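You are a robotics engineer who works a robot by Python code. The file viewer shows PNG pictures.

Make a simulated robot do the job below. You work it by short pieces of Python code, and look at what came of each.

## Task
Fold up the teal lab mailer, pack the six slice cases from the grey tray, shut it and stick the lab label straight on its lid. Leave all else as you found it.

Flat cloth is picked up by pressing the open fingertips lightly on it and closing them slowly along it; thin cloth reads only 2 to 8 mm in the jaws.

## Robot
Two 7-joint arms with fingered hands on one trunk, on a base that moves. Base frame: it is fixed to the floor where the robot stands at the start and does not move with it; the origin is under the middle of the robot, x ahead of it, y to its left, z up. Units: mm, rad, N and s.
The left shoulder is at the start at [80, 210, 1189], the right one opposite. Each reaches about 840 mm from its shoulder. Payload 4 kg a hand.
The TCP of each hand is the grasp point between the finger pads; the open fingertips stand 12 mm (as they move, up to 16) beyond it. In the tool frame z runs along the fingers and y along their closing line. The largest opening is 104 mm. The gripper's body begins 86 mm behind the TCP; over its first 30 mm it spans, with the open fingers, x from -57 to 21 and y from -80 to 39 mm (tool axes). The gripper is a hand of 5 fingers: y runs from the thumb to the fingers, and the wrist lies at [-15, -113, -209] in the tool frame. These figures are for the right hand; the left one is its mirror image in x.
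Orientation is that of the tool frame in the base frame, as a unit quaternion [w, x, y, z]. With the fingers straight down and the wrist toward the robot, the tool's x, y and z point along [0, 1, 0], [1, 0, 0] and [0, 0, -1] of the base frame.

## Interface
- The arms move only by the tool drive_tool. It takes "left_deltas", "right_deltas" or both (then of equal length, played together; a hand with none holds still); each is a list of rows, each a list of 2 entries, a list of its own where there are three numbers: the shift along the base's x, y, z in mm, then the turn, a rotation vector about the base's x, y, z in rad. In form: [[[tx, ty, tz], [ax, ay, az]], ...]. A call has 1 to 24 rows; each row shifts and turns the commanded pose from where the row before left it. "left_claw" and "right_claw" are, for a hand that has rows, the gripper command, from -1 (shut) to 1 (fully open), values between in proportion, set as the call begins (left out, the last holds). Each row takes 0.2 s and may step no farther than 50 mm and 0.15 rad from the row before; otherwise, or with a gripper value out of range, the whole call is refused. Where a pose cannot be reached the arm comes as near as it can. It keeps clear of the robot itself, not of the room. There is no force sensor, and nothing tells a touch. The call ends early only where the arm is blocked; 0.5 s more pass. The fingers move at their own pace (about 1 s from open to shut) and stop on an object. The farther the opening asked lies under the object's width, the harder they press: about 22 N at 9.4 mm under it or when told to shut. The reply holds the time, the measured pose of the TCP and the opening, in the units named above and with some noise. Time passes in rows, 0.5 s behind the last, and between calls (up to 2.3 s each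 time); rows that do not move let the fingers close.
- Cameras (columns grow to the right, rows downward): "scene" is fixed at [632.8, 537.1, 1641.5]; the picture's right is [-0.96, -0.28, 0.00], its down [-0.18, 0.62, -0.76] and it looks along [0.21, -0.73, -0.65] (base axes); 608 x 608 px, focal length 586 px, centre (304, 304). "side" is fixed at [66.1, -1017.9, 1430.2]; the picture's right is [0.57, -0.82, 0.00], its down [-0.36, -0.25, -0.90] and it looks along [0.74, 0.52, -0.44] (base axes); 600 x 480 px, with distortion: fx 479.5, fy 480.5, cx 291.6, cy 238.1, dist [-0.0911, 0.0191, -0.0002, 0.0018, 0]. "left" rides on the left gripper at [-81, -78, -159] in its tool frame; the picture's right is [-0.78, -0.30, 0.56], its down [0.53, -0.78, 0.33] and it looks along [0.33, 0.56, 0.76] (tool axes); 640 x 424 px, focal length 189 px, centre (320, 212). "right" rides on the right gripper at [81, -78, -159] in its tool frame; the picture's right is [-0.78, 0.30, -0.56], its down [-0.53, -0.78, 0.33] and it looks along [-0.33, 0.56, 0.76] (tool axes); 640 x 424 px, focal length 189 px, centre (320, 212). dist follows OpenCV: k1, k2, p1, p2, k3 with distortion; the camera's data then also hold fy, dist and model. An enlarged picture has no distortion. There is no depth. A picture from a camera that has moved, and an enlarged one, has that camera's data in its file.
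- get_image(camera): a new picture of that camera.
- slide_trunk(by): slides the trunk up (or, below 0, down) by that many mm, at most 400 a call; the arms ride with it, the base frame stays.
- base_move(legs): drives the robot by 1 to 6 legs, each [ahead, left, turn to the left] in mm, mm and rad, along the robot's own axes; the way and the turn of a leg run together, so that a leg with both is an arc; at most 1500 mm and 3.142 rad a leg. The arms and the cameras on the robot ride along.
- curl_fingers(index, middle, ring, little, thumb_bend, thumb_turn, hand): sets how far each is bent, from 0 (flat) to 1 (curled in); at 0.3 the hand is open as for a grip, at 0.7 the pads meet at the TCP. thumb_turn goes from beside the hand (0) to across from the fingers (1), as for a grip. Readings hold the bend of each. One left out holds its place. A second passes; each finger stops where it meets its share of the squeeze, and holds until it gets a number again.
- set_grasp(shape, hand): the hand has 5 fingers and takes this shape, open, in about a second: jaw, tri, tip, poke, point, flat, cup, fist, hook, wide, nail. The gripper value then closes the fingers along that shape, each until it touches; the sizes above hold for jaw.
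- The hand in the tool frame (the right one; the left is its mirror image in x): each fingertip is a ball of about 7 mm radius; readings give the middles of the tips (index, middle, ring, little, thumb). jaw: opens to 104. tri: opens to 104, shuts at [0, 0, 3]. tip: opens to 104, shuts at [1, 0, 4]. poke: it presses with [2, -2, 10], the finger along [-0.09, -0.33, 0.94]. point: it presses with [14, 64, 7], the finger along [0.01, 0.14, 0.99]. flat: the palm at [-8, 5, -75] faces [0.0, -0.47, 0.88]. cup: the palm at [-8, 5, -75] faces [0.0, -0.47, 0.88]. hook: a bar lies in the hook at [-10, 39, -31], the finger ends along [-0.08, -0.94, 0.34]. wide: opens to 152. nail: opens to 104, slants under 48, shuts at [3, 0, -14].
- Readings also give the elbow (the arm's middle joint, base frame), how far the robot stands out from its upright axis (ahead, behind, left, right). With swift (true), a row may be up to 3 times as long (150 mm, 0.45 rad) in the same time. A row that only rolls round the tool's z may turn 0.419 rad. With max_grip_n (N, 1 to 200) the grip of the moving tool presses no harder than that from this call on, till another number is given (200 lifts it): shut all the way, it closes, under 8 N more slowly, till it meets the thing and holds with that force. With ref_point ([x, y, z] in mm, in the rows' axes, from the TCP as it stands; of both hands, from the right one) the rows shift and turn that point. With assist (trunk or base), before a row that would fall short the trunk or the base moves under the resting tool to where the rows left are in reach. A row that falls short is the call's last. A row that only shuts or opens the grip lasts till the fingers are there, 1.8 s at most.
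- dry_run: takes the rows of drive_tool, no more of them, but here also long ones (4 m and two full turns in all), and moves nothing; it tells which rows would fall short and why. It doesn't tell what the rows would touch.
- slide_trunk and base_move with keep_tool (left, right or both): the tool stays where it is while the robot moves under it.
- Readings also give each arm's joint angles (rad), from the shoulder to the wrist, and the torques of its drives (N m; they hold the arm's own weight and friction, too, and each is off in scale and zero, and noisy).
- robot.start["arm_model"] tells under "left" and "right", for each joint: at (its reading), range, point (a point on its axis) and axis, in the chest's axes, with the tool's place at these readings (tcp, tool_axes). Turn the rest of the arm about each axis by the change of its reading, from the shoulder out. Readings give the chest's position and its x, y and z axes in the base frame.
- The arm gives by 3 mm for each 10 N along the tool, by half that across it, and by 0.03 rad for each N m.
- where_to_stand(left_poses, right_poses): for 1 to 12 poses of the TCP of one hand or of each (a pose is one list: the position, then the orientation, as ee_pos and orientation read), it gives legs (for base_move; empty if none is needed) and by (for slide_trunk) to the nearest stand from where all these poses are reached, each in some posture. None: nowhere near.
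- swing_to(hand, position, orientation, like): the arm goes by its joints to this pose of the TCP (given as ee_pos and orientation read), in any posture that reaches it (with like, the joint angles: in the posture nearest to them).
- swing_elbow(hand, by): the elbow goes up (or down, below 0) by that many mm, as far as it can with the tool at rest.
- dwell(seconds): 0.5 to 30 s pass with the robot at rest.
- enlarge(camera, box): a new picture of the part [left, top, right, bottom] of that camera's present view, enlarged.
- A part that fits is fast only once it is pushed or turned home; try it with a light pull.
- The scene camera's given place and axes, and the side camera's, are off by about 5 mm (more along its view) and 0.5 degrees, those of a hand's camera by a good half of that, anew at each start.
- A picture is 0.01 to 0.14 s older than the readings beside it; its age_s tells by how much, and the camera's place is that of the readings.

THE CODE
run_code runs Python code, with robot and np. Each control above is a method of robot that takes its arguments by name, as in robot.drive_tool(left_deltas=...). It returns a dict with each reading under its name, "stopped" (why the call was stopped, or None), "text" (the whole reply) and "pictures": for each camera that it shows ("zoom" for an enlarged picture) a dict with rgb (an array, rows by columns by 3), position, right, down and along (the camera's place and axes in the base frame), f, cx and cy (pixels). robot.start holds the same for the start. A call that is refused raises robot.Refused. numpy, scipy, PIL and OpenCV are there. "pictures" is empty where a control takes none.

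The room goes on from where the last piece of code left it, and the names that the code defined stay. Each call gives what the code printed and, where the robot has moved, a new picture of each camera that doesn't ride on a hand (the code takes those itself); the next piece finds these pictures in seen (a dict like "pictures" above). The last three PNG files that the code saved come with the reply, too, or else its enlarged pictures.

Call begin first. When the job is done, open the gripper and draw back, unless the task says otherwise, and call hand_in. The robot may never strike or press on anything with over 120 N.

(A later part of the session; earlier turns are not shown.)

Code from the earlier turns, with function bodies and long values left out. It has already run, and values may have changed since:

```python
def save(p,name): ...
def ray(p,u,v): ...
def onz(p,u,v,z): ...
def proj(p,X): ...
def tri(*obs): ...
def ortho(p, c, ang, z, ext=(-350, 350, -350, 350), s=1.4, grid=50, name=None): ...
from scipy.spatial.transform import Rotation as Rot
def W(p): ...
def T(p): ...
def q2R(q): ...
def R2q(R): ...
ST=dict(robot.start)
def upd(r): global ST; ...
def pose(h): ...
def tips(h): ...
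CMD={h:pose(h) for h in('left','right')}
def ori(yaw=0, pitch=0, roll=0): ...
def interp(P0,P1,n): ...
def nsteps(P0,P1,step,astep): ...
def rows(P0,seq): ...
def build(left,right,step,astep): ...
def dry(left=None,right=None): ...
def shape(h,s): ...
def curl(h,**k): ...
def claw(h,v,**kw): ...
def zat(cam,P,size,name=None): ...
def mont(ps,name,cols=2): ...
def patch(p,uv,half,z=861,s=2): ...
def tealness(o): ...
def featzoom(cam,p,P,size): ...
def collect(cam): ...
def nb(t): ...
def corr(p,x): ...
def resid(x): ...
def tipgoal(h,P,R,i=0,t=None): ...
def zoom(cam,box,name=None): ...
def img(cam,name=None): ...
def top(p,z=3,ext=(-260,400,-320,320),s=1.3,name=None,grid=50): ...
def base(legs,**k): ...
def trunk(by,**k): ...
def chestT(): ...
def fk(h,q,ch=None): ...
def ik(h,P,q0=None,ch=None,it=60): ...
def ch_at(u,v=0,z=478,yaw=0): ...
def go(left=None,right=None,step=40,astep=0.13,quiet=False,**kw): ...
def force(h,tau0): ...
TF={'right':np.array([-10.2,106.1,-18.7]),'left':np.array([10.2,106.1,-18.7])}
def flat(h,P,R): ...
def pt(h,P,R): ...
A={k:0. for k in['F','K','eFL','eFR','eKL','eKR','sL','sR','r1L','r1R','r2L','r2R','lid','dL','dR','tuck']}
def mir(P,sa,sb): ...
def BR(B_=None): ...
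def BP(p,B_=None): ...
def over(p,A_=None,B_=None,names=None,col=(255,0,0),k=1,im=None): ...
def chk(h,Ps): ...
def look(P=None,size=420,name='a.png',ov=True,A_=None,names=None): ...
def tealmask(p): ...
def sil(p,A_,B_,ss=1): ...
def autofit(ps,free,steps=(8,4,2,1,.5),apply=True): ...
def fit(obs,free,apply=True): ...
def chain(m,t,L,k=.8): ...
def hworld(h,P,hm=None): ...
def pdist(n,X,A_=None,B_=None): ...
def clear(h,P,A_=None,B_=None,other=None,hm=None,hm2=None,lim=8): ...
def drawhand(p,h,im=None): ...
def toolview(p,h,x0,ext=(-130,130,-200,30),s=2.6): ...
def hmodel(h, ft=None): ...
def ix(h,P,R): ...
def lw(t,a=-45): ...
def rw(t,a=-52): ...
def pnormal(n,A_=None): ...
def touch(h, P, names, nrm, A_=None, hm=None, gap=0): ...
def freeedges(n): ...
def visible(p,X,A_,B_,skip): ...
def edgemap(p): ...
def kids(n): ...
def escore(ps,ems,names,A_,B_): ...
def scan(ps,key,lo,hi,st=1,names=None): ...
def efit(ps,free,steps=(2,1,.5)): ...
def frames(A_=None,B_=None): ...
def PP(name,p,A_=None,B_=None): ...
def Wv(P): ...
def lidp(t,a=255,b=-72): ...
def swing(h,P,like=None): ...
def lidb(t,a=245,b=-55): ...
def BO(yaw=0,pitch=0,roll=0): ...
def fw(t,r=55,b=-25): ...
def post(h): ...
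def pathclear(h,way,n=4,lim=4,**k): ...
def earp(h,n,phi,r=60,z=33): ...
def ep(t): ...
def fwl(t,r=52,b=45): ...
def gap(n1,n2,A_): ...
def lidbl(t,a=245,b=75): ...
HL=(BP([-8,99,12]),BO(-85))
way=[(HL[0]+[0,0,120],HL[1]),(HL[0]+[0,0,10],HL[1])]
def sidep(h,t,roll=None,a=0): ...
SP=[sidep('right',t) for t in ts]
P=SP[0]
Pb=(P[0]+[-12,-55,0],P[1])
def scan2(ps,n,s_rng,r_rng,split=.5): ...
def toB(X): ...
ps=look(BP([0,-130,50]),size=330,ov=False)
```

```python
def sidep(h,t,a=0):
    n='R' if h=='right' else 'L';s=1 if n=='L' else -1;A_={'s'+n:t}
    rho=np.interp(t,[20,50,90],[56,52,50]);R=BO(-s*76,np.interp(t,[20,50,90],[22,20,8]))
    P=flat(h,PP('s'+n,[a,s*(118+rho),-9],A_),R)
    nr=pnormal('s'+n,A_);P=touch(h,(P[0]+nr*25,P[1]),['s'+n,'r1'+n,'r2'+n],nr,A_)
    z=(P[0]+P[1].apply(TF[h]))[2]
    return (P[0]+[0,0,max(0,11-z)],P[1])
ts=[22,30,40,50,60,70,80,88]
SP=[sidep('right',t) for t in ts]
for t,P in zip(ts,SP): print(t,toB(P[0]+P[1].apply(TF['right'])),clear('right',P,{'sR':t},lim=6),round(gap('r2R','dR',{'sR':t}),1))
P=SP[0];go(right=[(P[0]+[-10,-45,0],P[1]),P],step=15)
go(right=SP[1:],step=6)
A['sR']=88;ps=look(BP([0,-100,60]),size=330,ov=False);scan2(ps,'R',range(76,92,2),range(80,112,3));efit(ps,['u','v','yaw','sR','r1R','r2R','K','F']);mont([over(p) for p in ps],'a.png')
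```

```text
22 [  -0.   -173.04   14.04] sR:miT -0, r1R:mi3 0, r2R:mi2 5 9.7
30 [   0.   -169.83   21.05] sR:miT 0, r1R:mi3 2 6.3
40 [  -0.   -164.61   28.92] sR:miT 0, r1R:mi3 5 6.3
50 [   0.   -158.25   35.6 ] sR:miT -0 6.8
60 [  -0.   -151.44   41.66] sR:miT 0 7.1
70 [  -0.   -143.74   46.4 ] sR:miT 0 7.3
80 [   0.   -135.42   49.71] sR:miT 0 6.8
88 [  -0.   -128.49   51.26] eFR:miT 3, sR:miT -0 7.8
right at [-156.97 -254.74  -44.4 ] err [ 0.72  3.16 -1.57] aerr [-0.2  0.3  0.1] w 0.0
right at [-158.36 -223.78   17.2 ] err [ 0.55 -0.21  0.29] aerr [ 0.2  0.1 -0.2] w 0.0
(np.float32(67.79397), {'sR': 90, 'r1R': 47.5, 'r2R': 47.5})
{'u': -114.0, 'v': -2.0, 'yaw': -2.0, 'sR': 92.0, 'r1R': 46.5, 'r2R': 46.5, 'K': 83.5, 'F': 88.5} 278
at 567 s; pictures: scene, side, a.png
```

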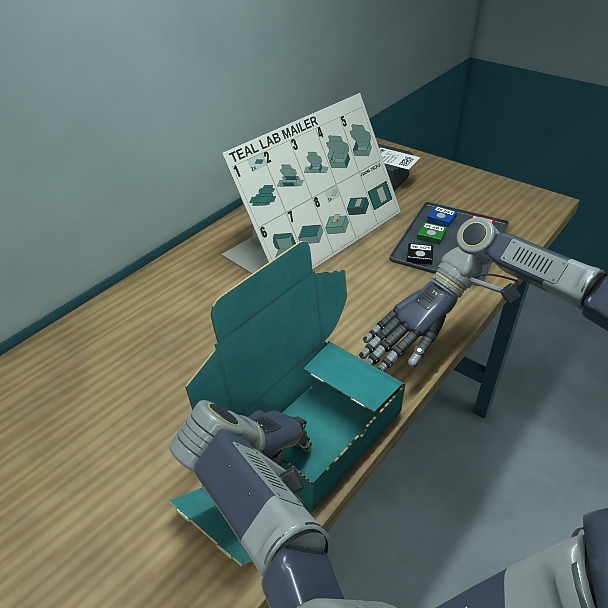

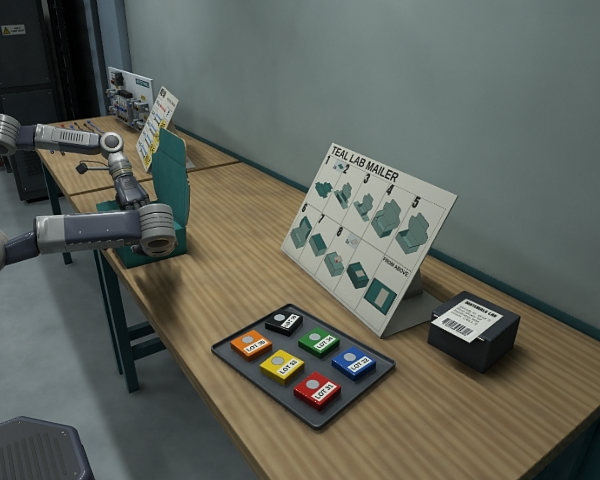

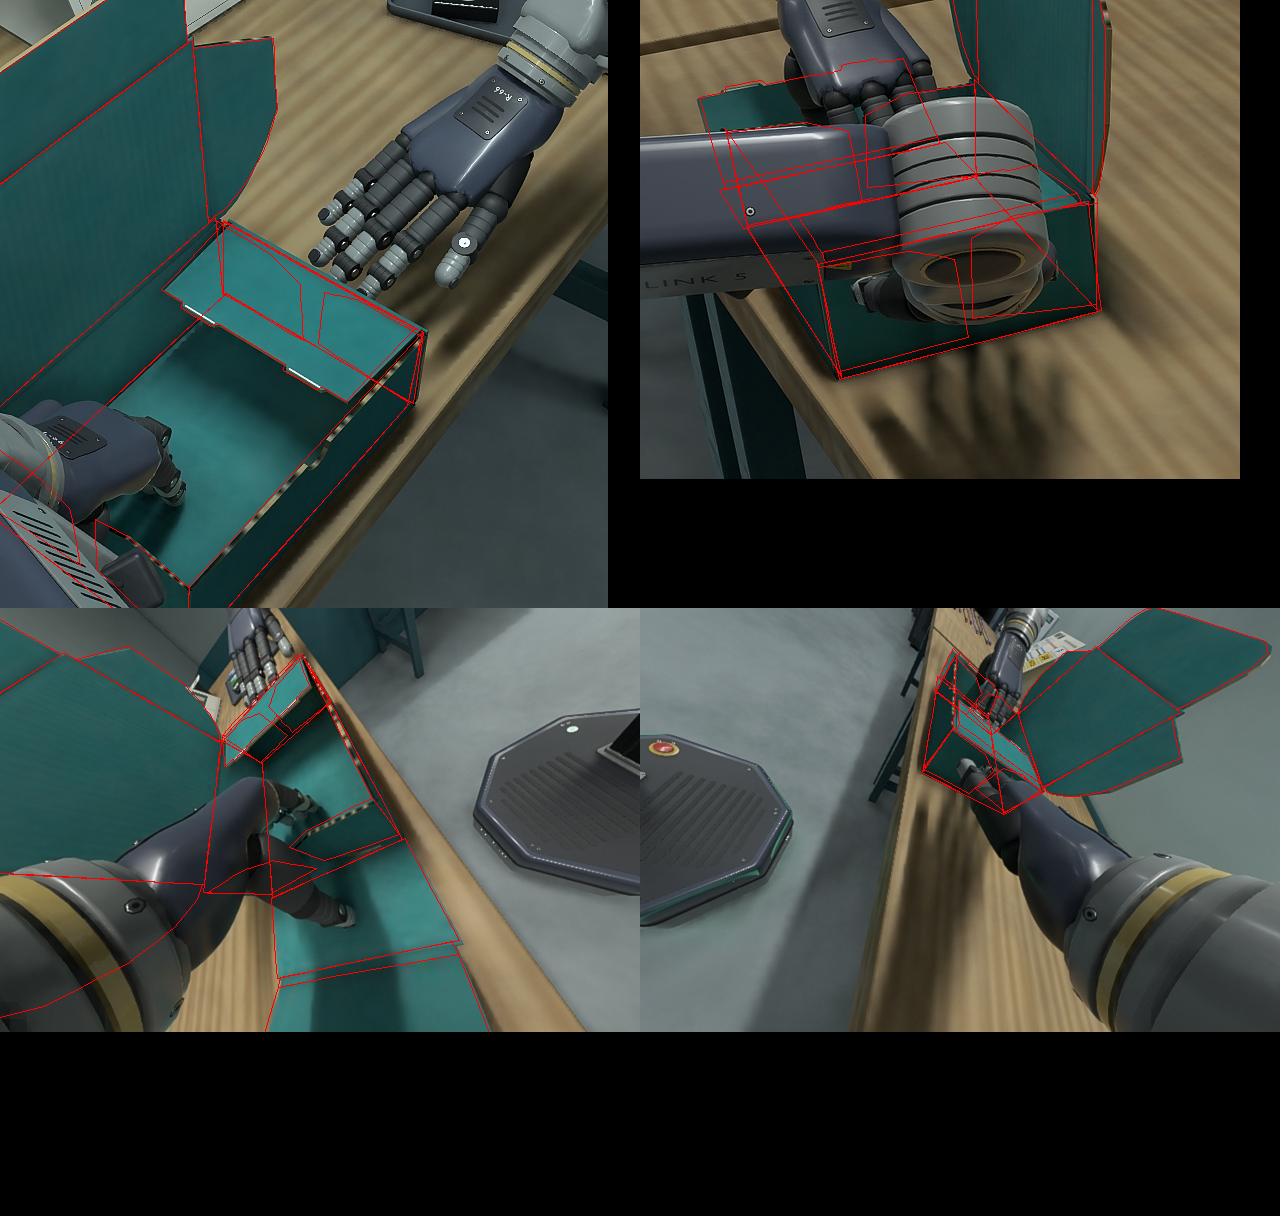

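```python
upd(robot.dwell(seconds=12))
go(right=[(CMD['right'][0]+[0,-25,0],None),(CMD['right'][0]+[-5,-70,10],None),(BP([-30,-260,140]),BO(85,10))],step=12)
shape('right','jaw');JT={}
for v in(1,.6,.3,0,-.3,-.6,-.8,-1):
    claw('right',v);upd(robot.dwell(seconds=.5));JT[v]=np.array(ST['right_fingertips']);print(v,ST['right_gripper_width'],ST['right_fingertips'])
claw('right',.3)
ps=look(BP([0,-100,60]),size=330,ov=False);scan2(ps,'R',range(56,92,2),range(84,106,3));efit(ps,['u','v','yaw','sR','r1R','r2R','K','F','eKR','eFR']);mont([over(p) for p in ps],'a.png')
```

```text
right at [-151.91 -259.01  139.9 ] err [ 0.92  1.82 -0.1 ] aerr [-0.  -0.3 -0.1] w 0.0
1 104.0 [[5.6, 57.8, 3.0], [-11.2, 59.4, 4.5], [-26.9, 58.8, 0.4], [-41.6, 56.3, -18.4], [-0.5, -58.8, 1.8]]
0.6 85.6 [[5.4, 47.5, 4.2], [-11.0, 48.9, 4.5], [-26.9, 49.2, -0.8], [-43.7, 51.0, -15.1], [-0.1, -50.0, 2.4]]
0.3 68.8 [[5.9, 41.5, 3.9], [-10.9, 41.6, 4.0], [-27.3, 41.7, 0.8], [-42.6, 43.4, -12.5], [-0.7, -41.9, 2.3]]
0 51.6 [[6.1, 32.9, 3.9], [-11.2, 32.4, 4.9], [-25.9, 33.3, 0.6], [-42.8, 35.4, -11.9], [0.1, -34.7, 3.0]]
-0.3 38.2 [[6.4, 25.2, 4.1], [-11.4, 25.5, 4.2], [-26.5, 26.2, 0.1], [-42.3, 27.8, -12.3], [0.4, -25.4, 3.3]]
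-0.6 18.7 [[5.6, 17.5, 3.4], [-11.0, 17.3, 4.7], [-26.9, 18.0, -0.2], [-42.7, 20.2, -12.0], [-0.6, -18.1, 2.7]]
-0.8 9.8 [[4.9, 11.8, 4.1], [-10.2, 12.0, 4.9], [-27.6, 14.1, -0.4], [-43.5, 14.5, -12.4], [0.3, -13.1, 2.2]]
-1 0.3 [[7.3, 4.0, 3.6], [-9.7, 3.0, 2.7], [-27.7, 4.0, -0.4], [-41.6, 5.9, -12.1], [-1.2, 0.5, 0.6]]
(np.float32(62.023098), {'sR': 70, 'r1R': 48.0, 'r2R': 48.0})
{'u': -115.5, 'v': -1.0, 'yaw': -2.0, 'sR': 70.0, 'r1R': 46.5, 'r2R': 49.0, 'K': 83.0, 'F': 89.5, 'eKR': 95.0, 'eFR': 81.0} 343
at 602 s; pictures: scene, side, a.png
```

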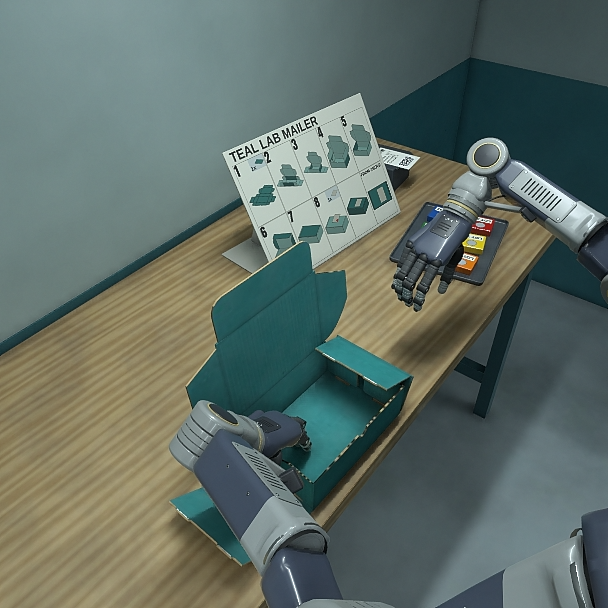

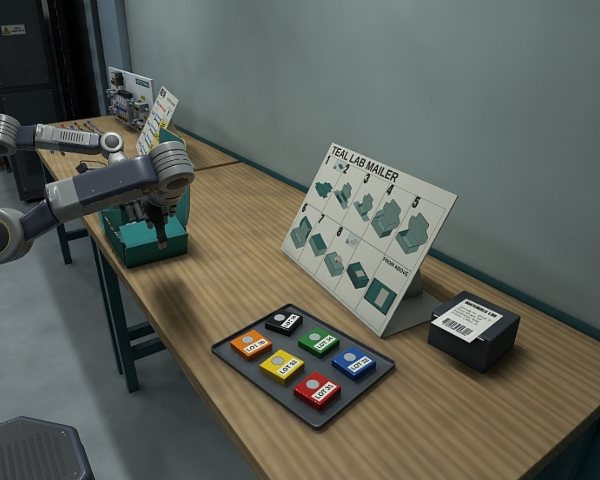

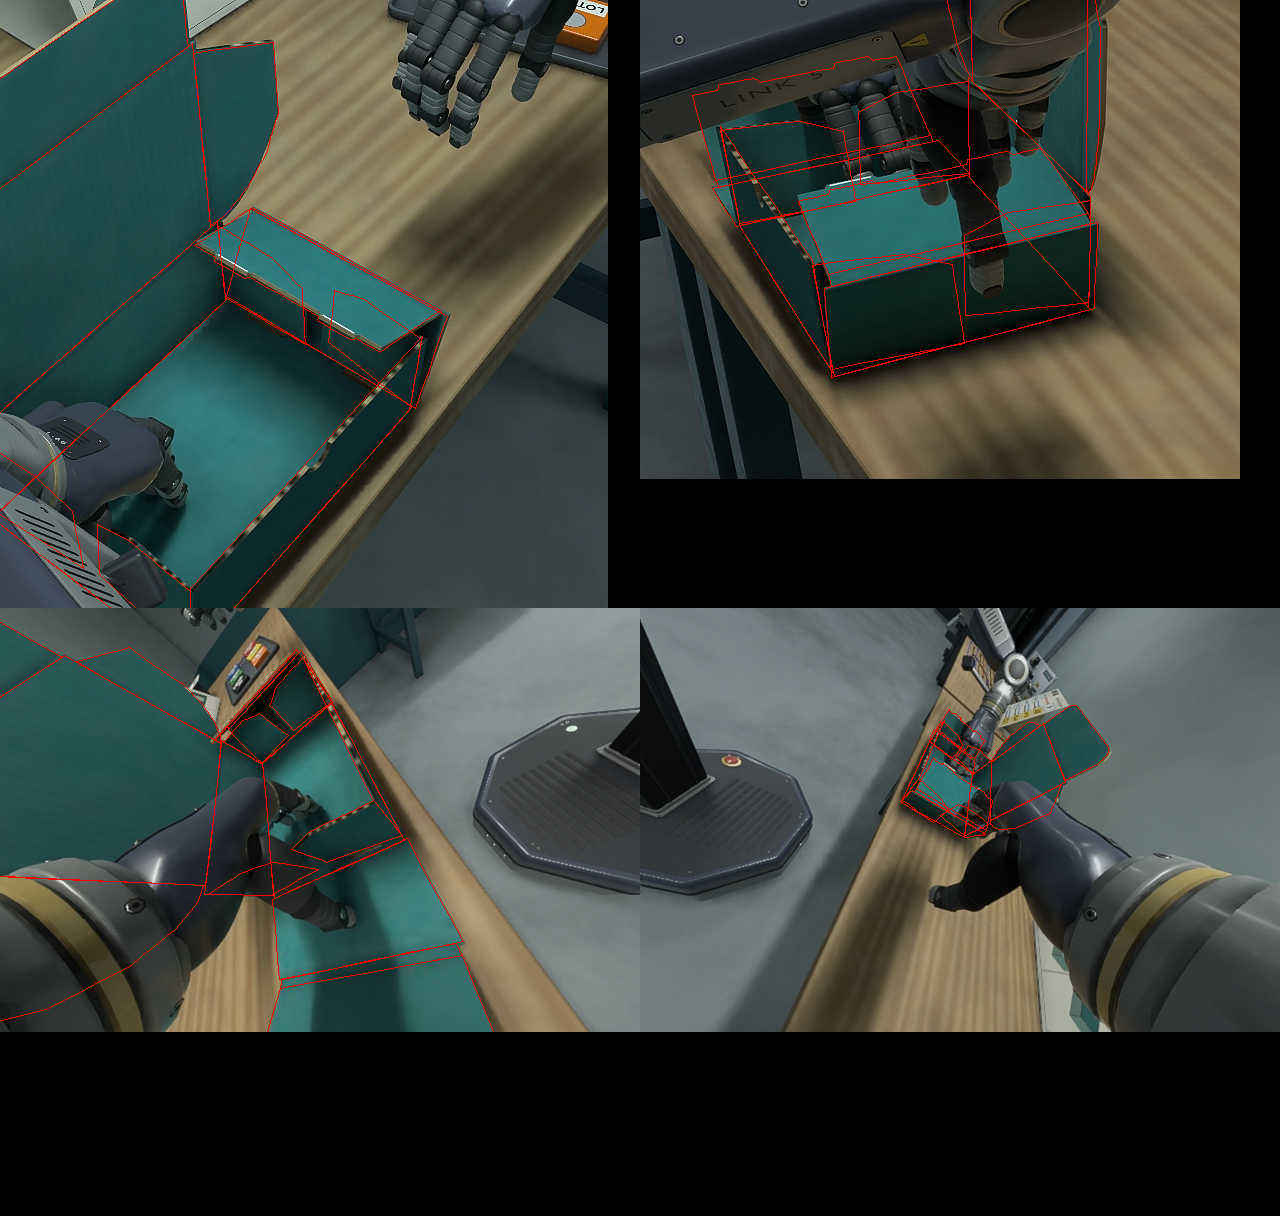

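```python
def jawtips(v):
    ks=sorted(JT);T_=np.array([JT[k] for k in ks]);return np.array([[np.interp(v,ks,T_[:,i,j]) for j in range(3)] for i in range(5)])
def rollp(h,s_,roll,pitch,d=52,a=0):
    n='R' if h=='right' else 'L';s=1 if n=='L' else -1;A_={'s'+n:s_,'r1'+n:roll/2,'r2'+n:roll/2};R=BO(-s*90,pitch);m=np.array([-s,1,1.])
    X=PP('r2'+n,[a,s*(196+d),-8.5],A_);o=PP('s'+n,[0,s*150,0],A_);nr=pnormal('s'+n,A_);best=None
    for v in np.arange(-1,1.01,.02):
        t=jawtips(v)*m;p=X-R.apply(t[1]);e=abs((p+R.apply(t[4])-o)@nr+9)
        if best is None or e<best[0]: best=(e,v,p)
    return (best[2],R),float(np.clip(best[1],-1,1)),A_
STG=[(62,92,27),(70,96,26),(80,96,22),(89,96,18),(90,108,13),(90,120,8),(90,132,3),(90,144,0),(90,156,0),(90,166,0),(90,174,0),(90,180,0)]
for st in STG:
    P,v,A_=rollp('right',*st);hm=hmodel('right',jawtips(v));print(st,round(v,2),toB(P[0]),'thumb',toB(P[0]+P[1].apply(jawtips(v)[4])),clear('right',P,A_,hm=hm,lim=4))
chk('right',[rollp('right',*st)[0] for st in STG])
```

```text
(62, 92, 27) -0.02 [ -11.21 -137.21   91.07] thumb [ -11.33 -166.2    72.91] r2R:miT -0
(70, 96, 26) 0.0 [ -11.2  -122.27   85.46] thumb [ -11.3  -152.15   67.55] sR:thT 1, r1R:thT 1, r2R:miT 0
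(80, 96, 22) 0.0 [ -11.2  -107.01   81.55] thumb [ -11.3  -138.06   65.77] sR:thT -0, r1R:thT 1, r2R:miT 0
(89, 96, 18) 0.04 [-11.16 -95.41  75.51] thumb [ -11.15 -128.43   61.73] eFR:thT -5, sR:thT 0, r2R:miT -0
(90, 108, 13) 0.02 [-11.18 -93.92  66.13] thumb [ -11.23 -127.53   55.33] eFR:thT -6, sR:thT 1, r2R:miT -0
(90, 120, 8) -0.06 [-11.24 -94.47  58.01] thumb [ -11.4  -126.56   50.41] eFR:thT -7, sR:thT -0, r2R:miT -0
(90, 132, 3) -0.14 [-11.29 -97.11  50.21] thumb [ -11.53 -127.26   45.48] eFR:thT -7, sR:thT 0, r2R:miT 0
(90, 144, 0) -0.26 [ -11.37 -100.8    42.23] thumb [ -11.73 -127.44   38.97] eFR:thT -6, sR:thT 0, r2R:ixT -0
(90, 156, 0) -0.42 [ -11.24 -104.95   34.7 ] thumb [ -11.24 -127.43   31.64] eFR:thT -6, sR:thT 0, r2R:miT -0
(90, 166, 0) -0.58 [ -11.03 -108.57   30.06] thumb [ -10.49 -127.15   27.32] eFR:thT -7, sR:thT 0, r2R:miT -0
(90, 174, 0) -0.72 [ -10.52 -111.74   27.33] thumb [ -10.46 -126.84   24.93] eFR:thT -7, eKR:miT 3, sR:thT -0, r2R:miT -0
(90, 180, 0) -0.8 [ -10.2 -115.    25.9] thumb [ -10.5 -128.1   23.7] eFR:thT -6, eKR:miT -2, sR:thT 1, r2R:ixT -0
right [(0, 0), (0, 0), (0, 0), (0, 0), (0, 0), (0, 0), (0, 0), (0, 0), (0, 0), (0, 0), (0, 0), (0, 0)] [ 0.41  0.69 -0.74  0.94  1.09 -1.39 -1.45]
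at 602 s; pictures: none, as the robot has not moved
```

```python
def dorolls(h,stg,**kw):
    for st in stg:
        P,v,A_=rollp(h,*st);go(**{h:P,h+'_claw':v},step=5,quiet=True,**kw)
        p,R=pose(h);print(st,round(v,2),'err',p-P[0],'w',ST[h+'_gripper_width'],'mi',toB(tips(h)[1]),'th',toB(tips(h)[4]))
    A.update(A_)
P,v,_=rollp('right',*STG[0]);go(right=[(P[0]+[0,-15,35],P[1]),P],right_claw=v,step=20)
dorolls('right',STG[1:7],max_grip_n=12)
ps=look(BP([0,-80,50]),size=260,ov=False);efit(ps,['u','v','yaw','K','F']);mont([over(ps[0]),ps[1],zat('left',BP([0,-90,40]),200),zat('right',BP([0,-90,40]),200)],'a.png')
```

```text
right at [-130.2  -135.54   90.2 ] err [ 1.18  2.21 -0.87] aerr [ 0.1 -0.  -0.1] w 51.1
(70, 96, 26) 0.0 err [ 0.55  2.35 -1.36] w 51.4 mi [  1.27 -88.71  94.71] th [ -10.81 -148.33   67.32]
(80, 96, 22) 0.0 err [ 0.17  2.36 -1.85] w 51.8 mi [  0.88 -72.82  88.27] th [ -11.2  -134.08   64.76]
(89, 96, 18) 0.04 err [0.43 1.53 1.39] w 54.4 mi [  0.46 -60.69  83.08] th [ -10.13 -127.16   62.8 ]
(90, 108, 13) 0.02 err [-0.04  0.61 -0.03] w 53.7 mi [ -0.02 -59.74  69.66] th [ -10.35 -126.41   55.29]
(90, 120, 8) -0.06 err [ 0.71 -1.15  2.79] w 45.2 mi [  0.78 -66.2   61.08] th [ -10.42 -125.94   53.29]
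(90, 132, 3) -0.14 err [ 2.21  1.58 -0.01] w 45.3 mi [  2.35 -65.13  48.11] th [  -9.4  -127.51   44.73]
{'u': -115.5, 'v': -0.5, 'yaw': -2.0, 'K': 85.0, 'F': 89.5} 245
at 615 s; pictures: scene, side, a.png
```

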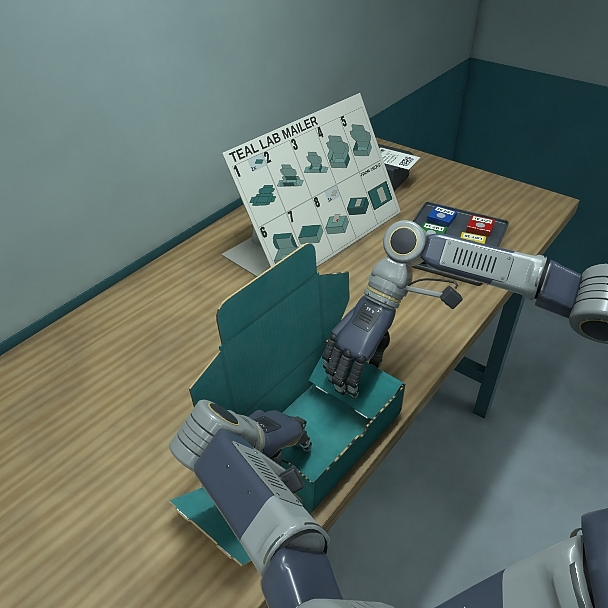

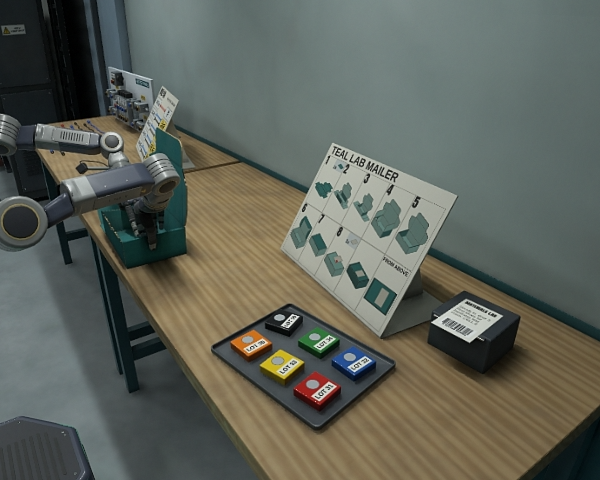

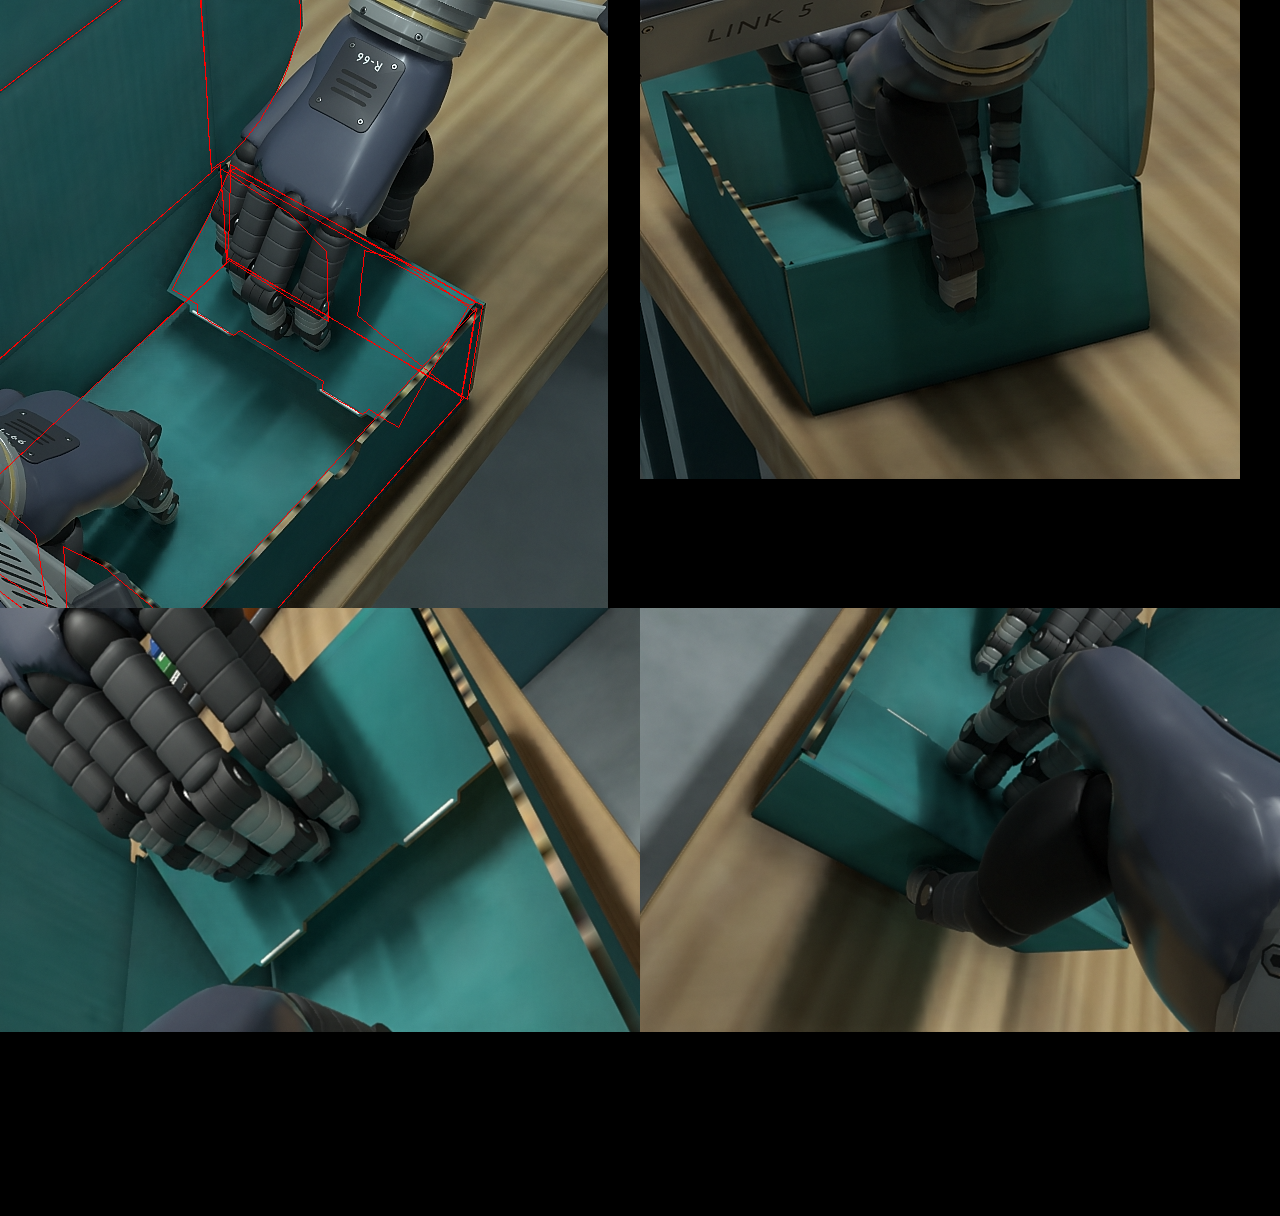

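```python
dorolls('right',STG[7:10])
mont([zat('scene',BP([0,-100,30]),200),zat('left',BP([0,-100,15]),170)],'a.png')
dorolls('right',STG[10:]);upd(robot.dwell(seconds=1));print(ST['right_gripper_width'],toB(tips('right')))
mont([zat('scene',BP([0,-100,30]),200),zat('left',BP([0,-100,15]),170),zat('side',BP([0,-110,30]),200),zat('right',BP([0,-110,30]),170)],'b.png')
```

```text
(90, 144, 0) -0.26 err [ 1.66 -0.24  1.47] w 36.2 mi [  1.84 -75.41  40.89] th [  -9.38 -126.99   40.37]
(90, 156, 0) -0.42 err [ 1.79 -0.86  0.3 ] w 31.6 mi [  1.47 -84.61  31.53] th [ -10.4  -125.35   32.48]
(90, 166, 0) -0.58 err [1.27 1.64 4.24] w 24.8 mi [  1.43 -89.31  31.43] th [ -10.35 -125.39   32.09]
(90, 174, 0) -0.72 err [2.79 2.35 4.07] w 23.9 mi [  3.4  -91.7   28.56] th [  -8.31 -127.79   29.16]
(90, 180, 0) -0.8 err [1.56 5.76 5.9 ] w 22.9 mi [  2.35 -91.55  29.08] th [  -9.4  -126.08   30.28]
23.4 [[ -16.42  -92.79   27.22]
 [   0.87  -91.07   28.21]
 [  18.26  -92.06   31.48]
 [  33.61  -95.05   43.72]
 [ -10.18 -126.3    29.44]]
at 624 s; pictures: scene, side, a.png, b.png
```

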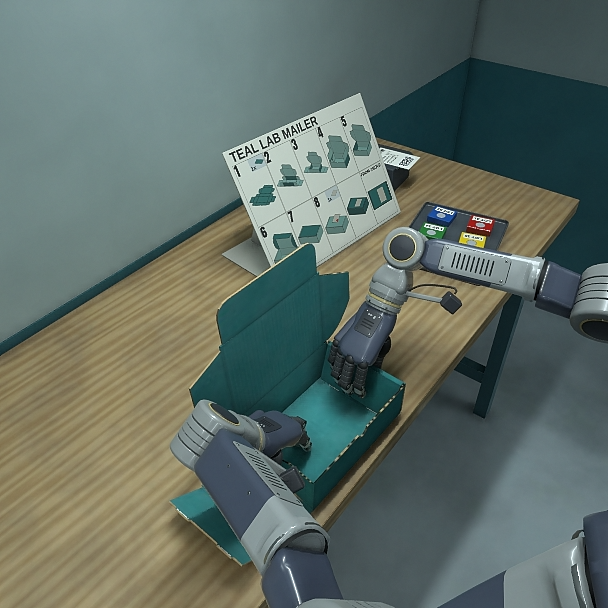

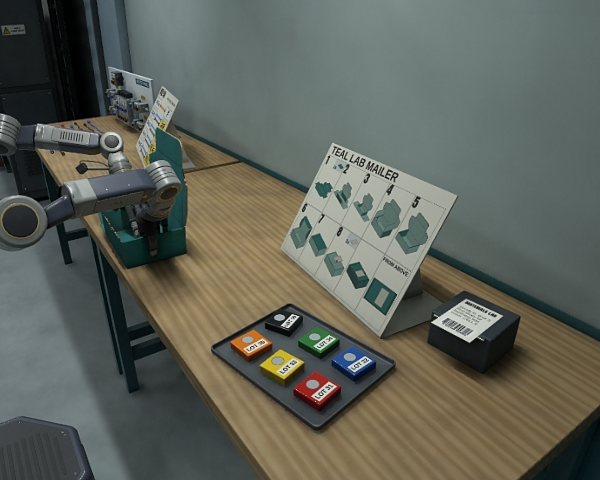

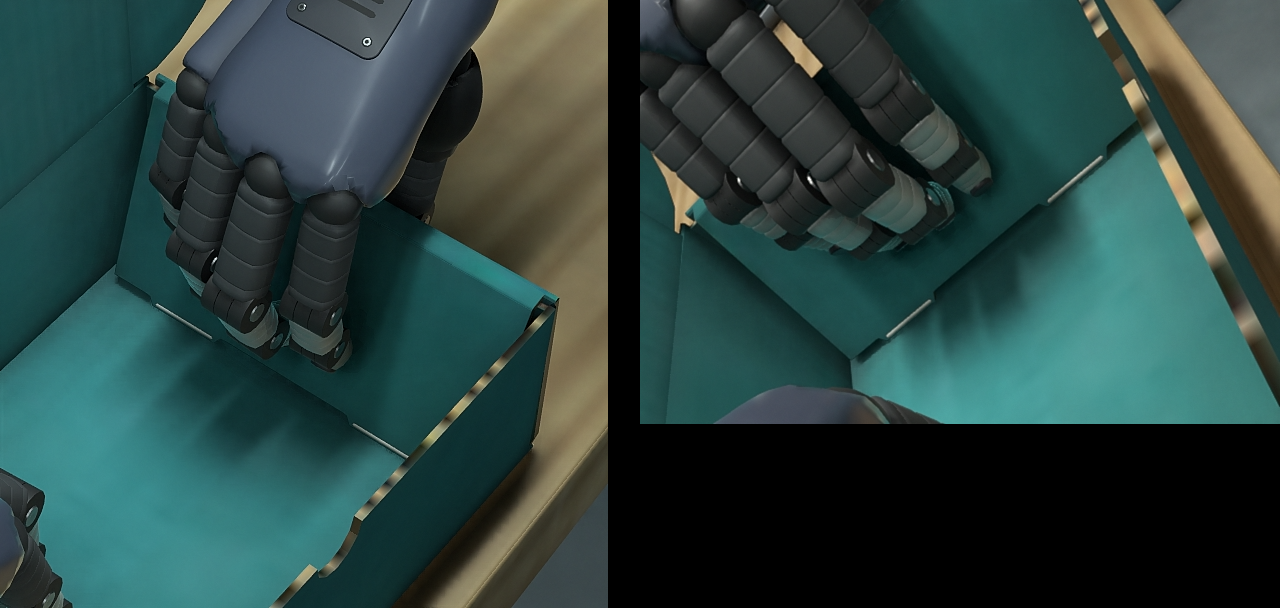

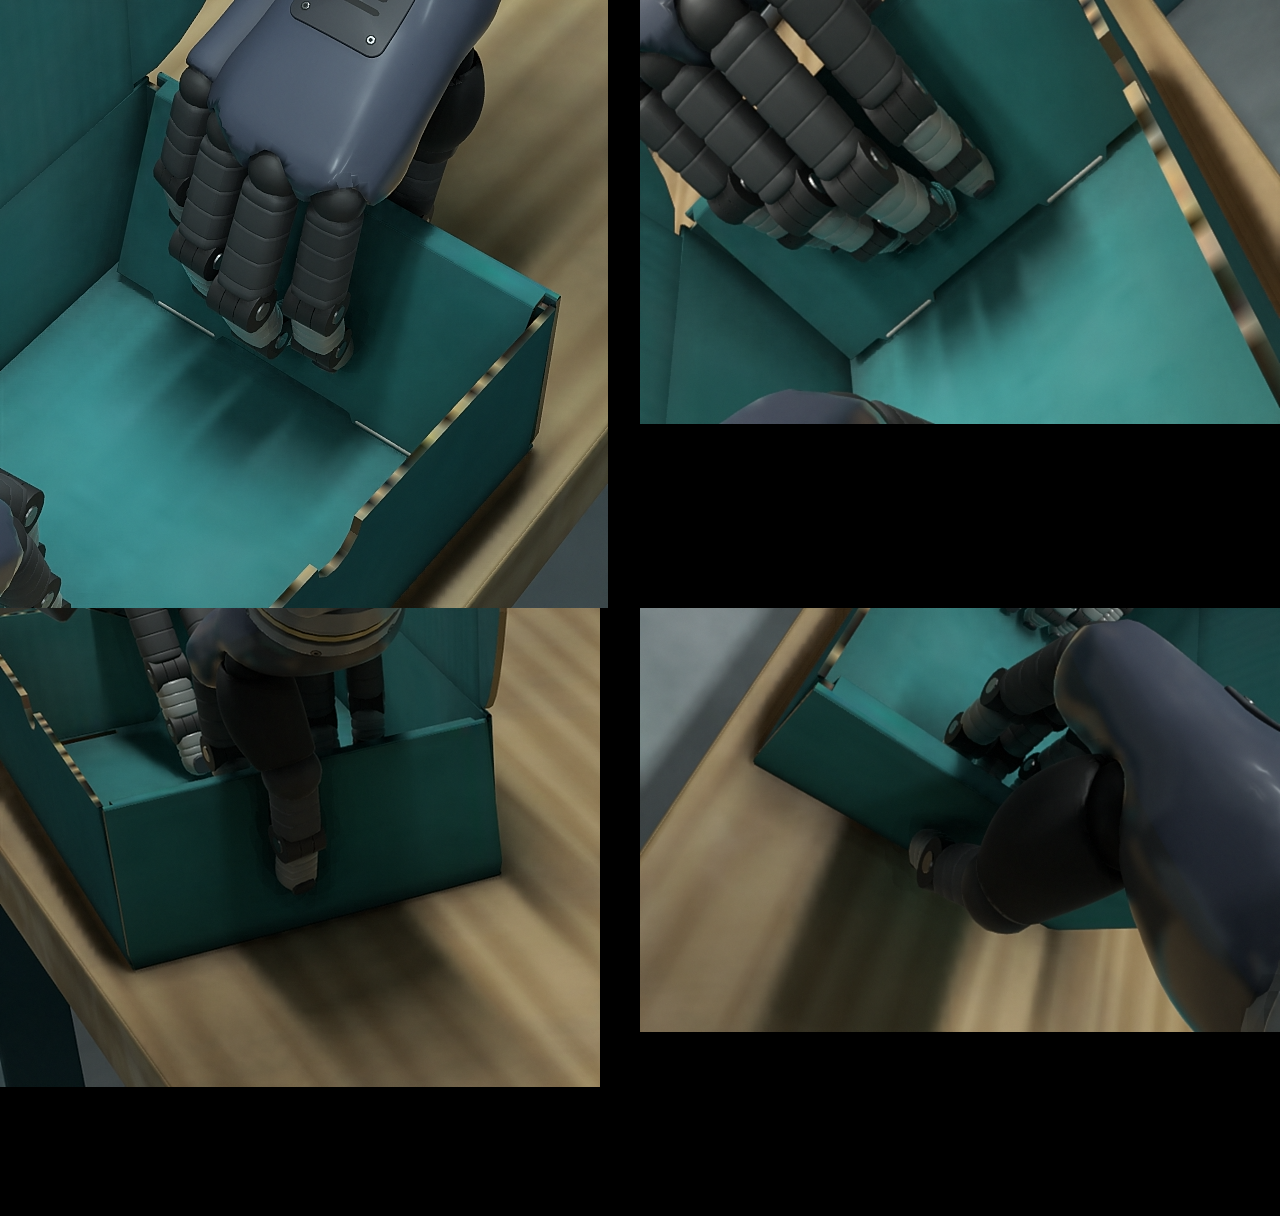

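```python
R=BO(90,0)
go(right=(BP([-11,-109,31]),R),right_claw=-0.42,step=4);upd(robot.dwell(seconds=.5));print(toB(tips('right'))[[1,4]])
go(right=(BP([-11,-107,19]),R),right_claw=-0.38,step=3);print(toB(tips('right'))[[1,4]])
go(right=(BP([-11,-109,21]),R),right_claw=-1,max_grip_n=200,step=2);upd(robot.dwell(seconds=1));print(ST['right_gripper_width'],toB(tips('right')),pose('right')[0]-CMD['right'][0])
mont([zat('scene',BP([0,-100,30]),200),zat('left',BP([0,-100,15]),170),zat('side',BP([0,-110,30]),200),zat('right',BP([0,-110,30]),170)],'b.png')
```

```text
right at [-129.68 -106.74   32.4 ] err [0.52 2.32 1.4 ] aerr [ 0.  0. -0.] w 30.5
[[   1.36  -85.8    29.4 ]
 [ -12.16 -127.9    30.4 ]]
right at [-128.85 -104.71   19.2 ] err [1.28 2.36 0.2 ] aerr [ 0.  0. -0.] w 33.9
[[   2.2   -83.71   16.1 ]
 [  -9.41 -126.5    18.1 ]]
right at [-129.16 -106.97   18.3 ] err [ 1.04  2.09 -2.7 ] aerr [-0.   0.1 -0. ] w 24.2
23.7 [[ -15.1   -89.07   15.1 ]
 [   1.    -87.77   15.17]
 [  18.31  -88.97   18.34]
 [  32.33  -89.07   30.81]
 [ -10.7  -124.47   16.61]] [ 1.07  2.   -2.6 ]
at 632 s; pictures: scene, side, b.png
```

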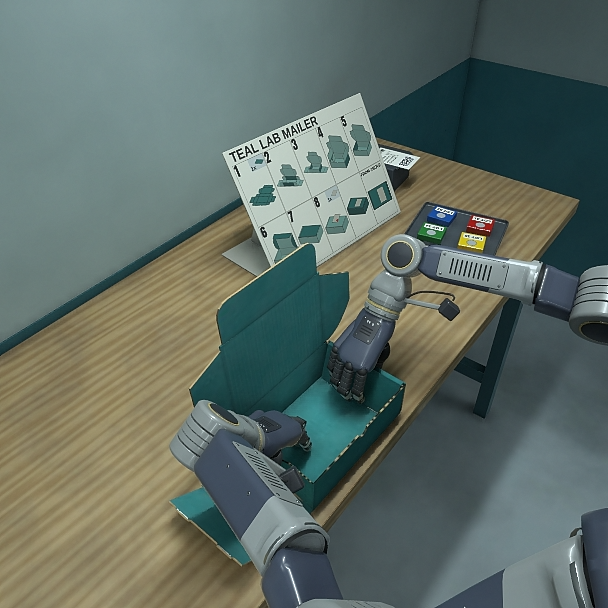

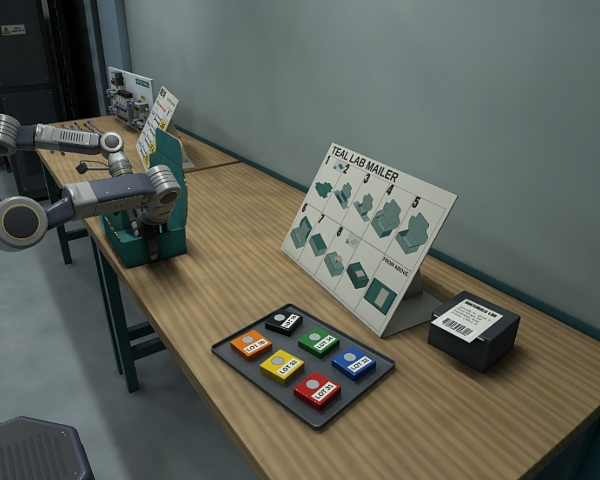

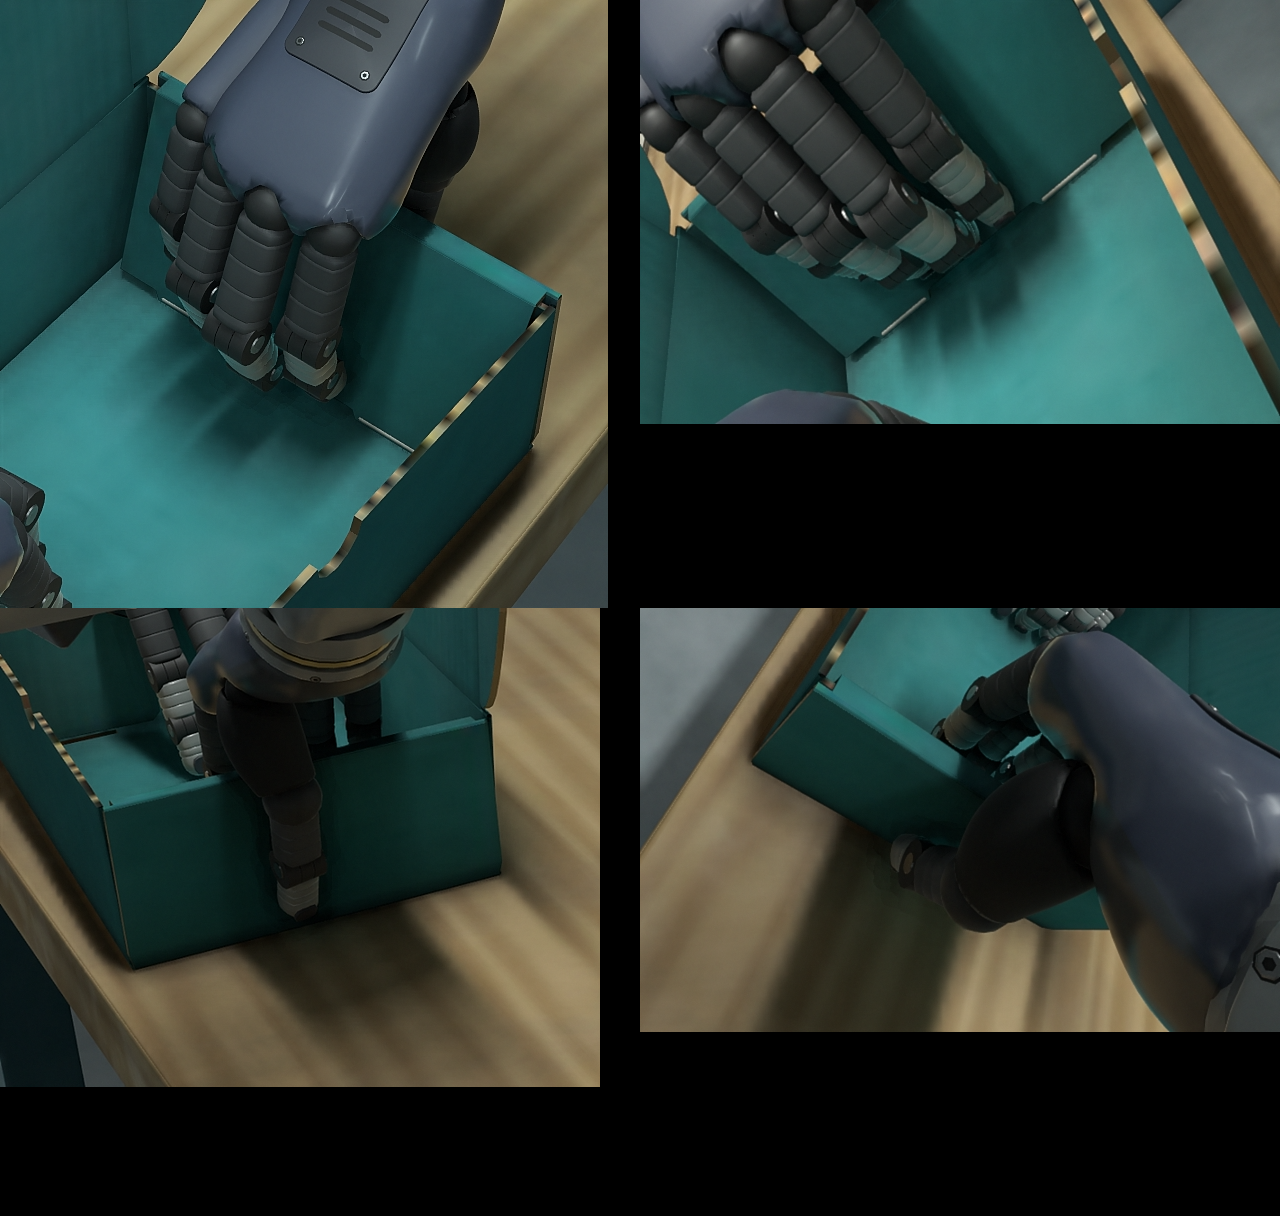

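```python
for i in range(4):
    upd(robot.dwell(seconds=3));print(ST['right_gripper_width'],toB(tips('right'))[[1,4]].ravel())
mont([zat('scene',BP([-70,-112,68]),90),zat('left',BP([-40,-95,5]),70),zat('side',BP([-70,-112,60]),110),zat('right',BP([-70,-112,70]),50)],'b.png')
```

```text
22.2 [   2.65  -90.82   16.47  -10.46 -126.32   16.93]
21.5 [   0.97  -91.7    15.57  -10.64 -126.4    16.93]
21.2 [   1.09  -91.98   15.37  -10.52 -124.87   17.33]
21.3 [   1.03  -92.11   15.47  -10.58 -125.     17.43]
at 646 s; pictures: scene, side, b.png
```

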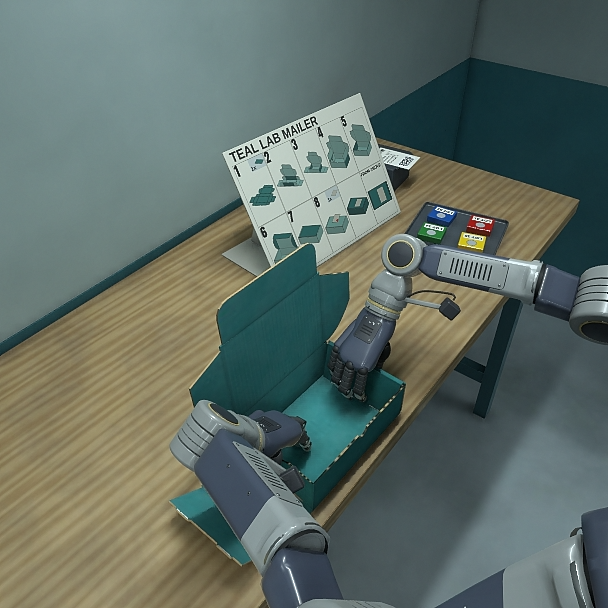

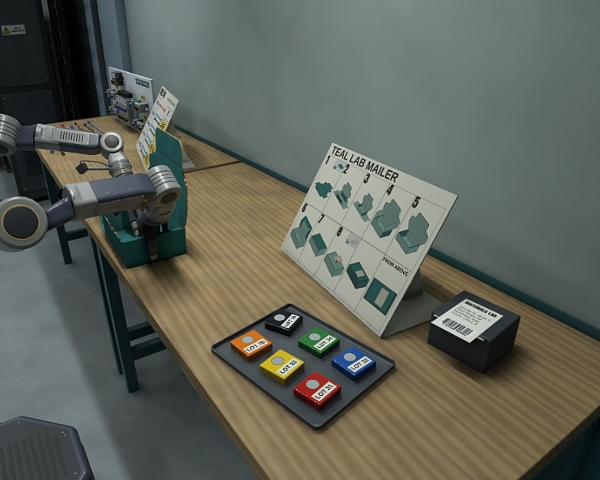

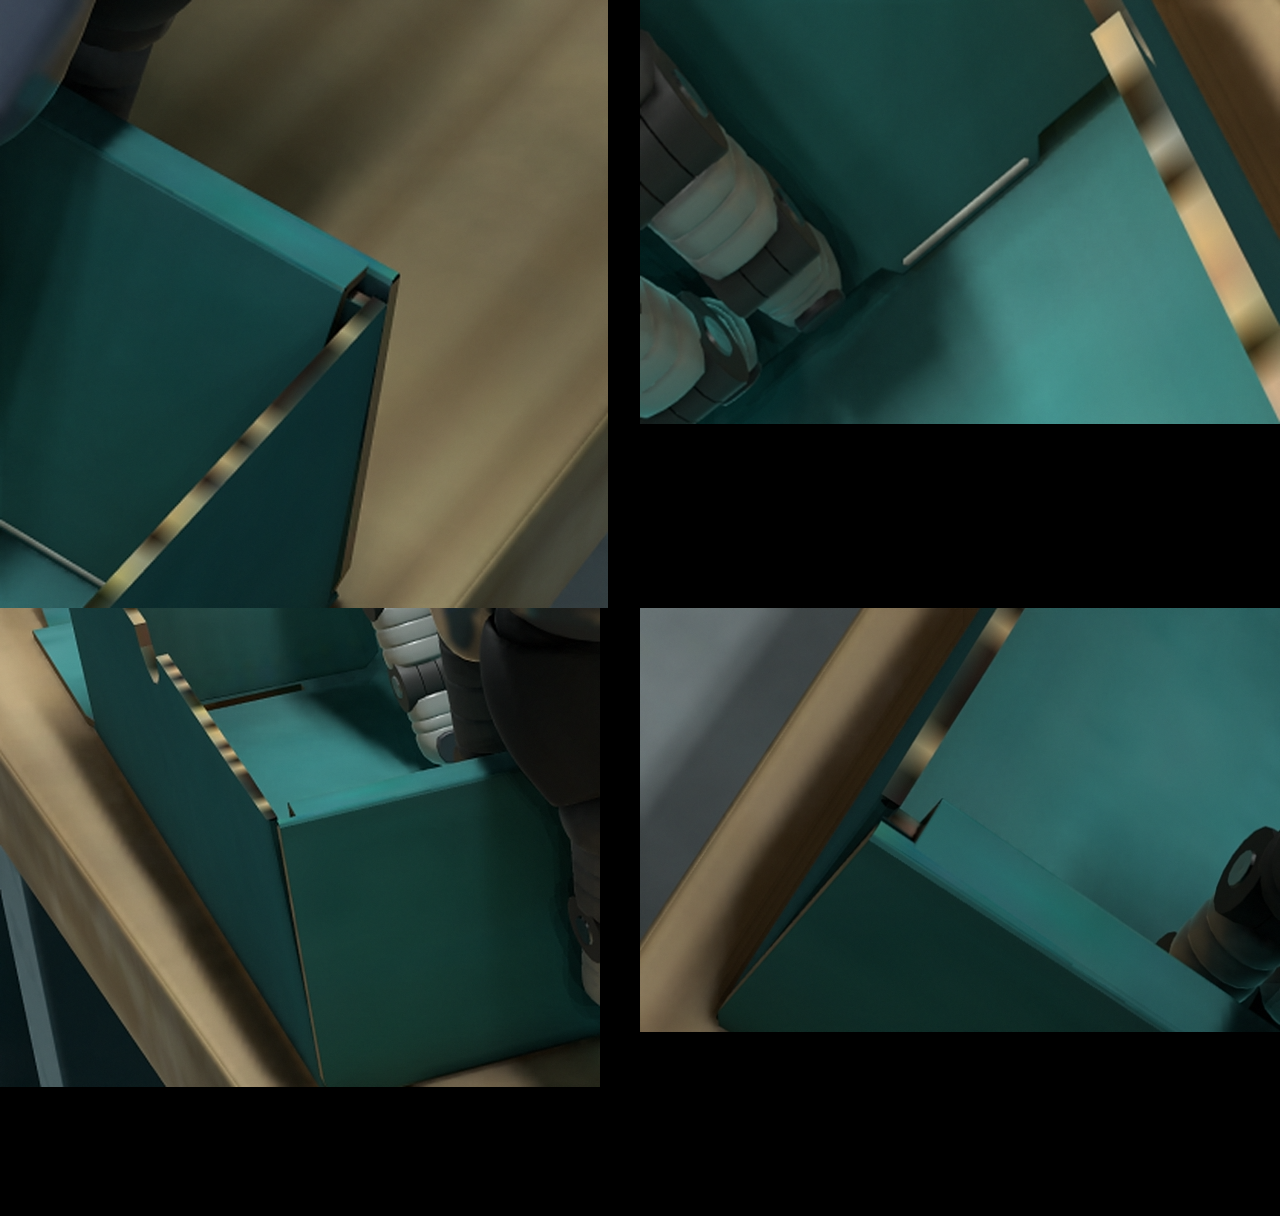

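```python
def about(h,c,dp=0,shift=(0,0,0),P=None):
    P=P or CMD[h];ax=P[1].apply([1,0,0]);Rr=Rot.from_rotvec(-ax*np.radians(dp));return (c+Rr.apply(P[0]-c)+np.array(shift),Rr*P[1])
P0=CMD['right'];c_=P0[0]+P0[1].apply([0,-17,3])
Q=about('right',c_,8,P=P0);print(toB(Q[0]+Q[1].apply([0,17,3])),toB(P0[0]+P0[1].apply([0,17,3])))
for dp in(5,10):
    go(right=about('right',c_,dp,P=P0),step=2,astep=.03,quiet=True);upd(robot.dwell(seconds=1));print(dp,ST['right_gripper_width'],toB(tips('right'))[[1,4]].ravel(),pose('right')[0]-CMD['right'][0])
mont([zat('scene',BP([0,-100,30]),200),zat('left',BP([0,-100,15]),170)],'b.png')
```

```text
[-11.   -92.33  22.73] [-11. -92.  18.]
5 20.6 [   0.76  -92.83   17.37  -11.7  -125.65   16.09] [ 1.15 -1.19 -2.97]
10 20.4 [   0.41  -93.32   21.23  -10.53 -124.49   16.74] [ 0.78 -0.02 -3.01]
at 653 s; pictures: scene, side, b.png
```

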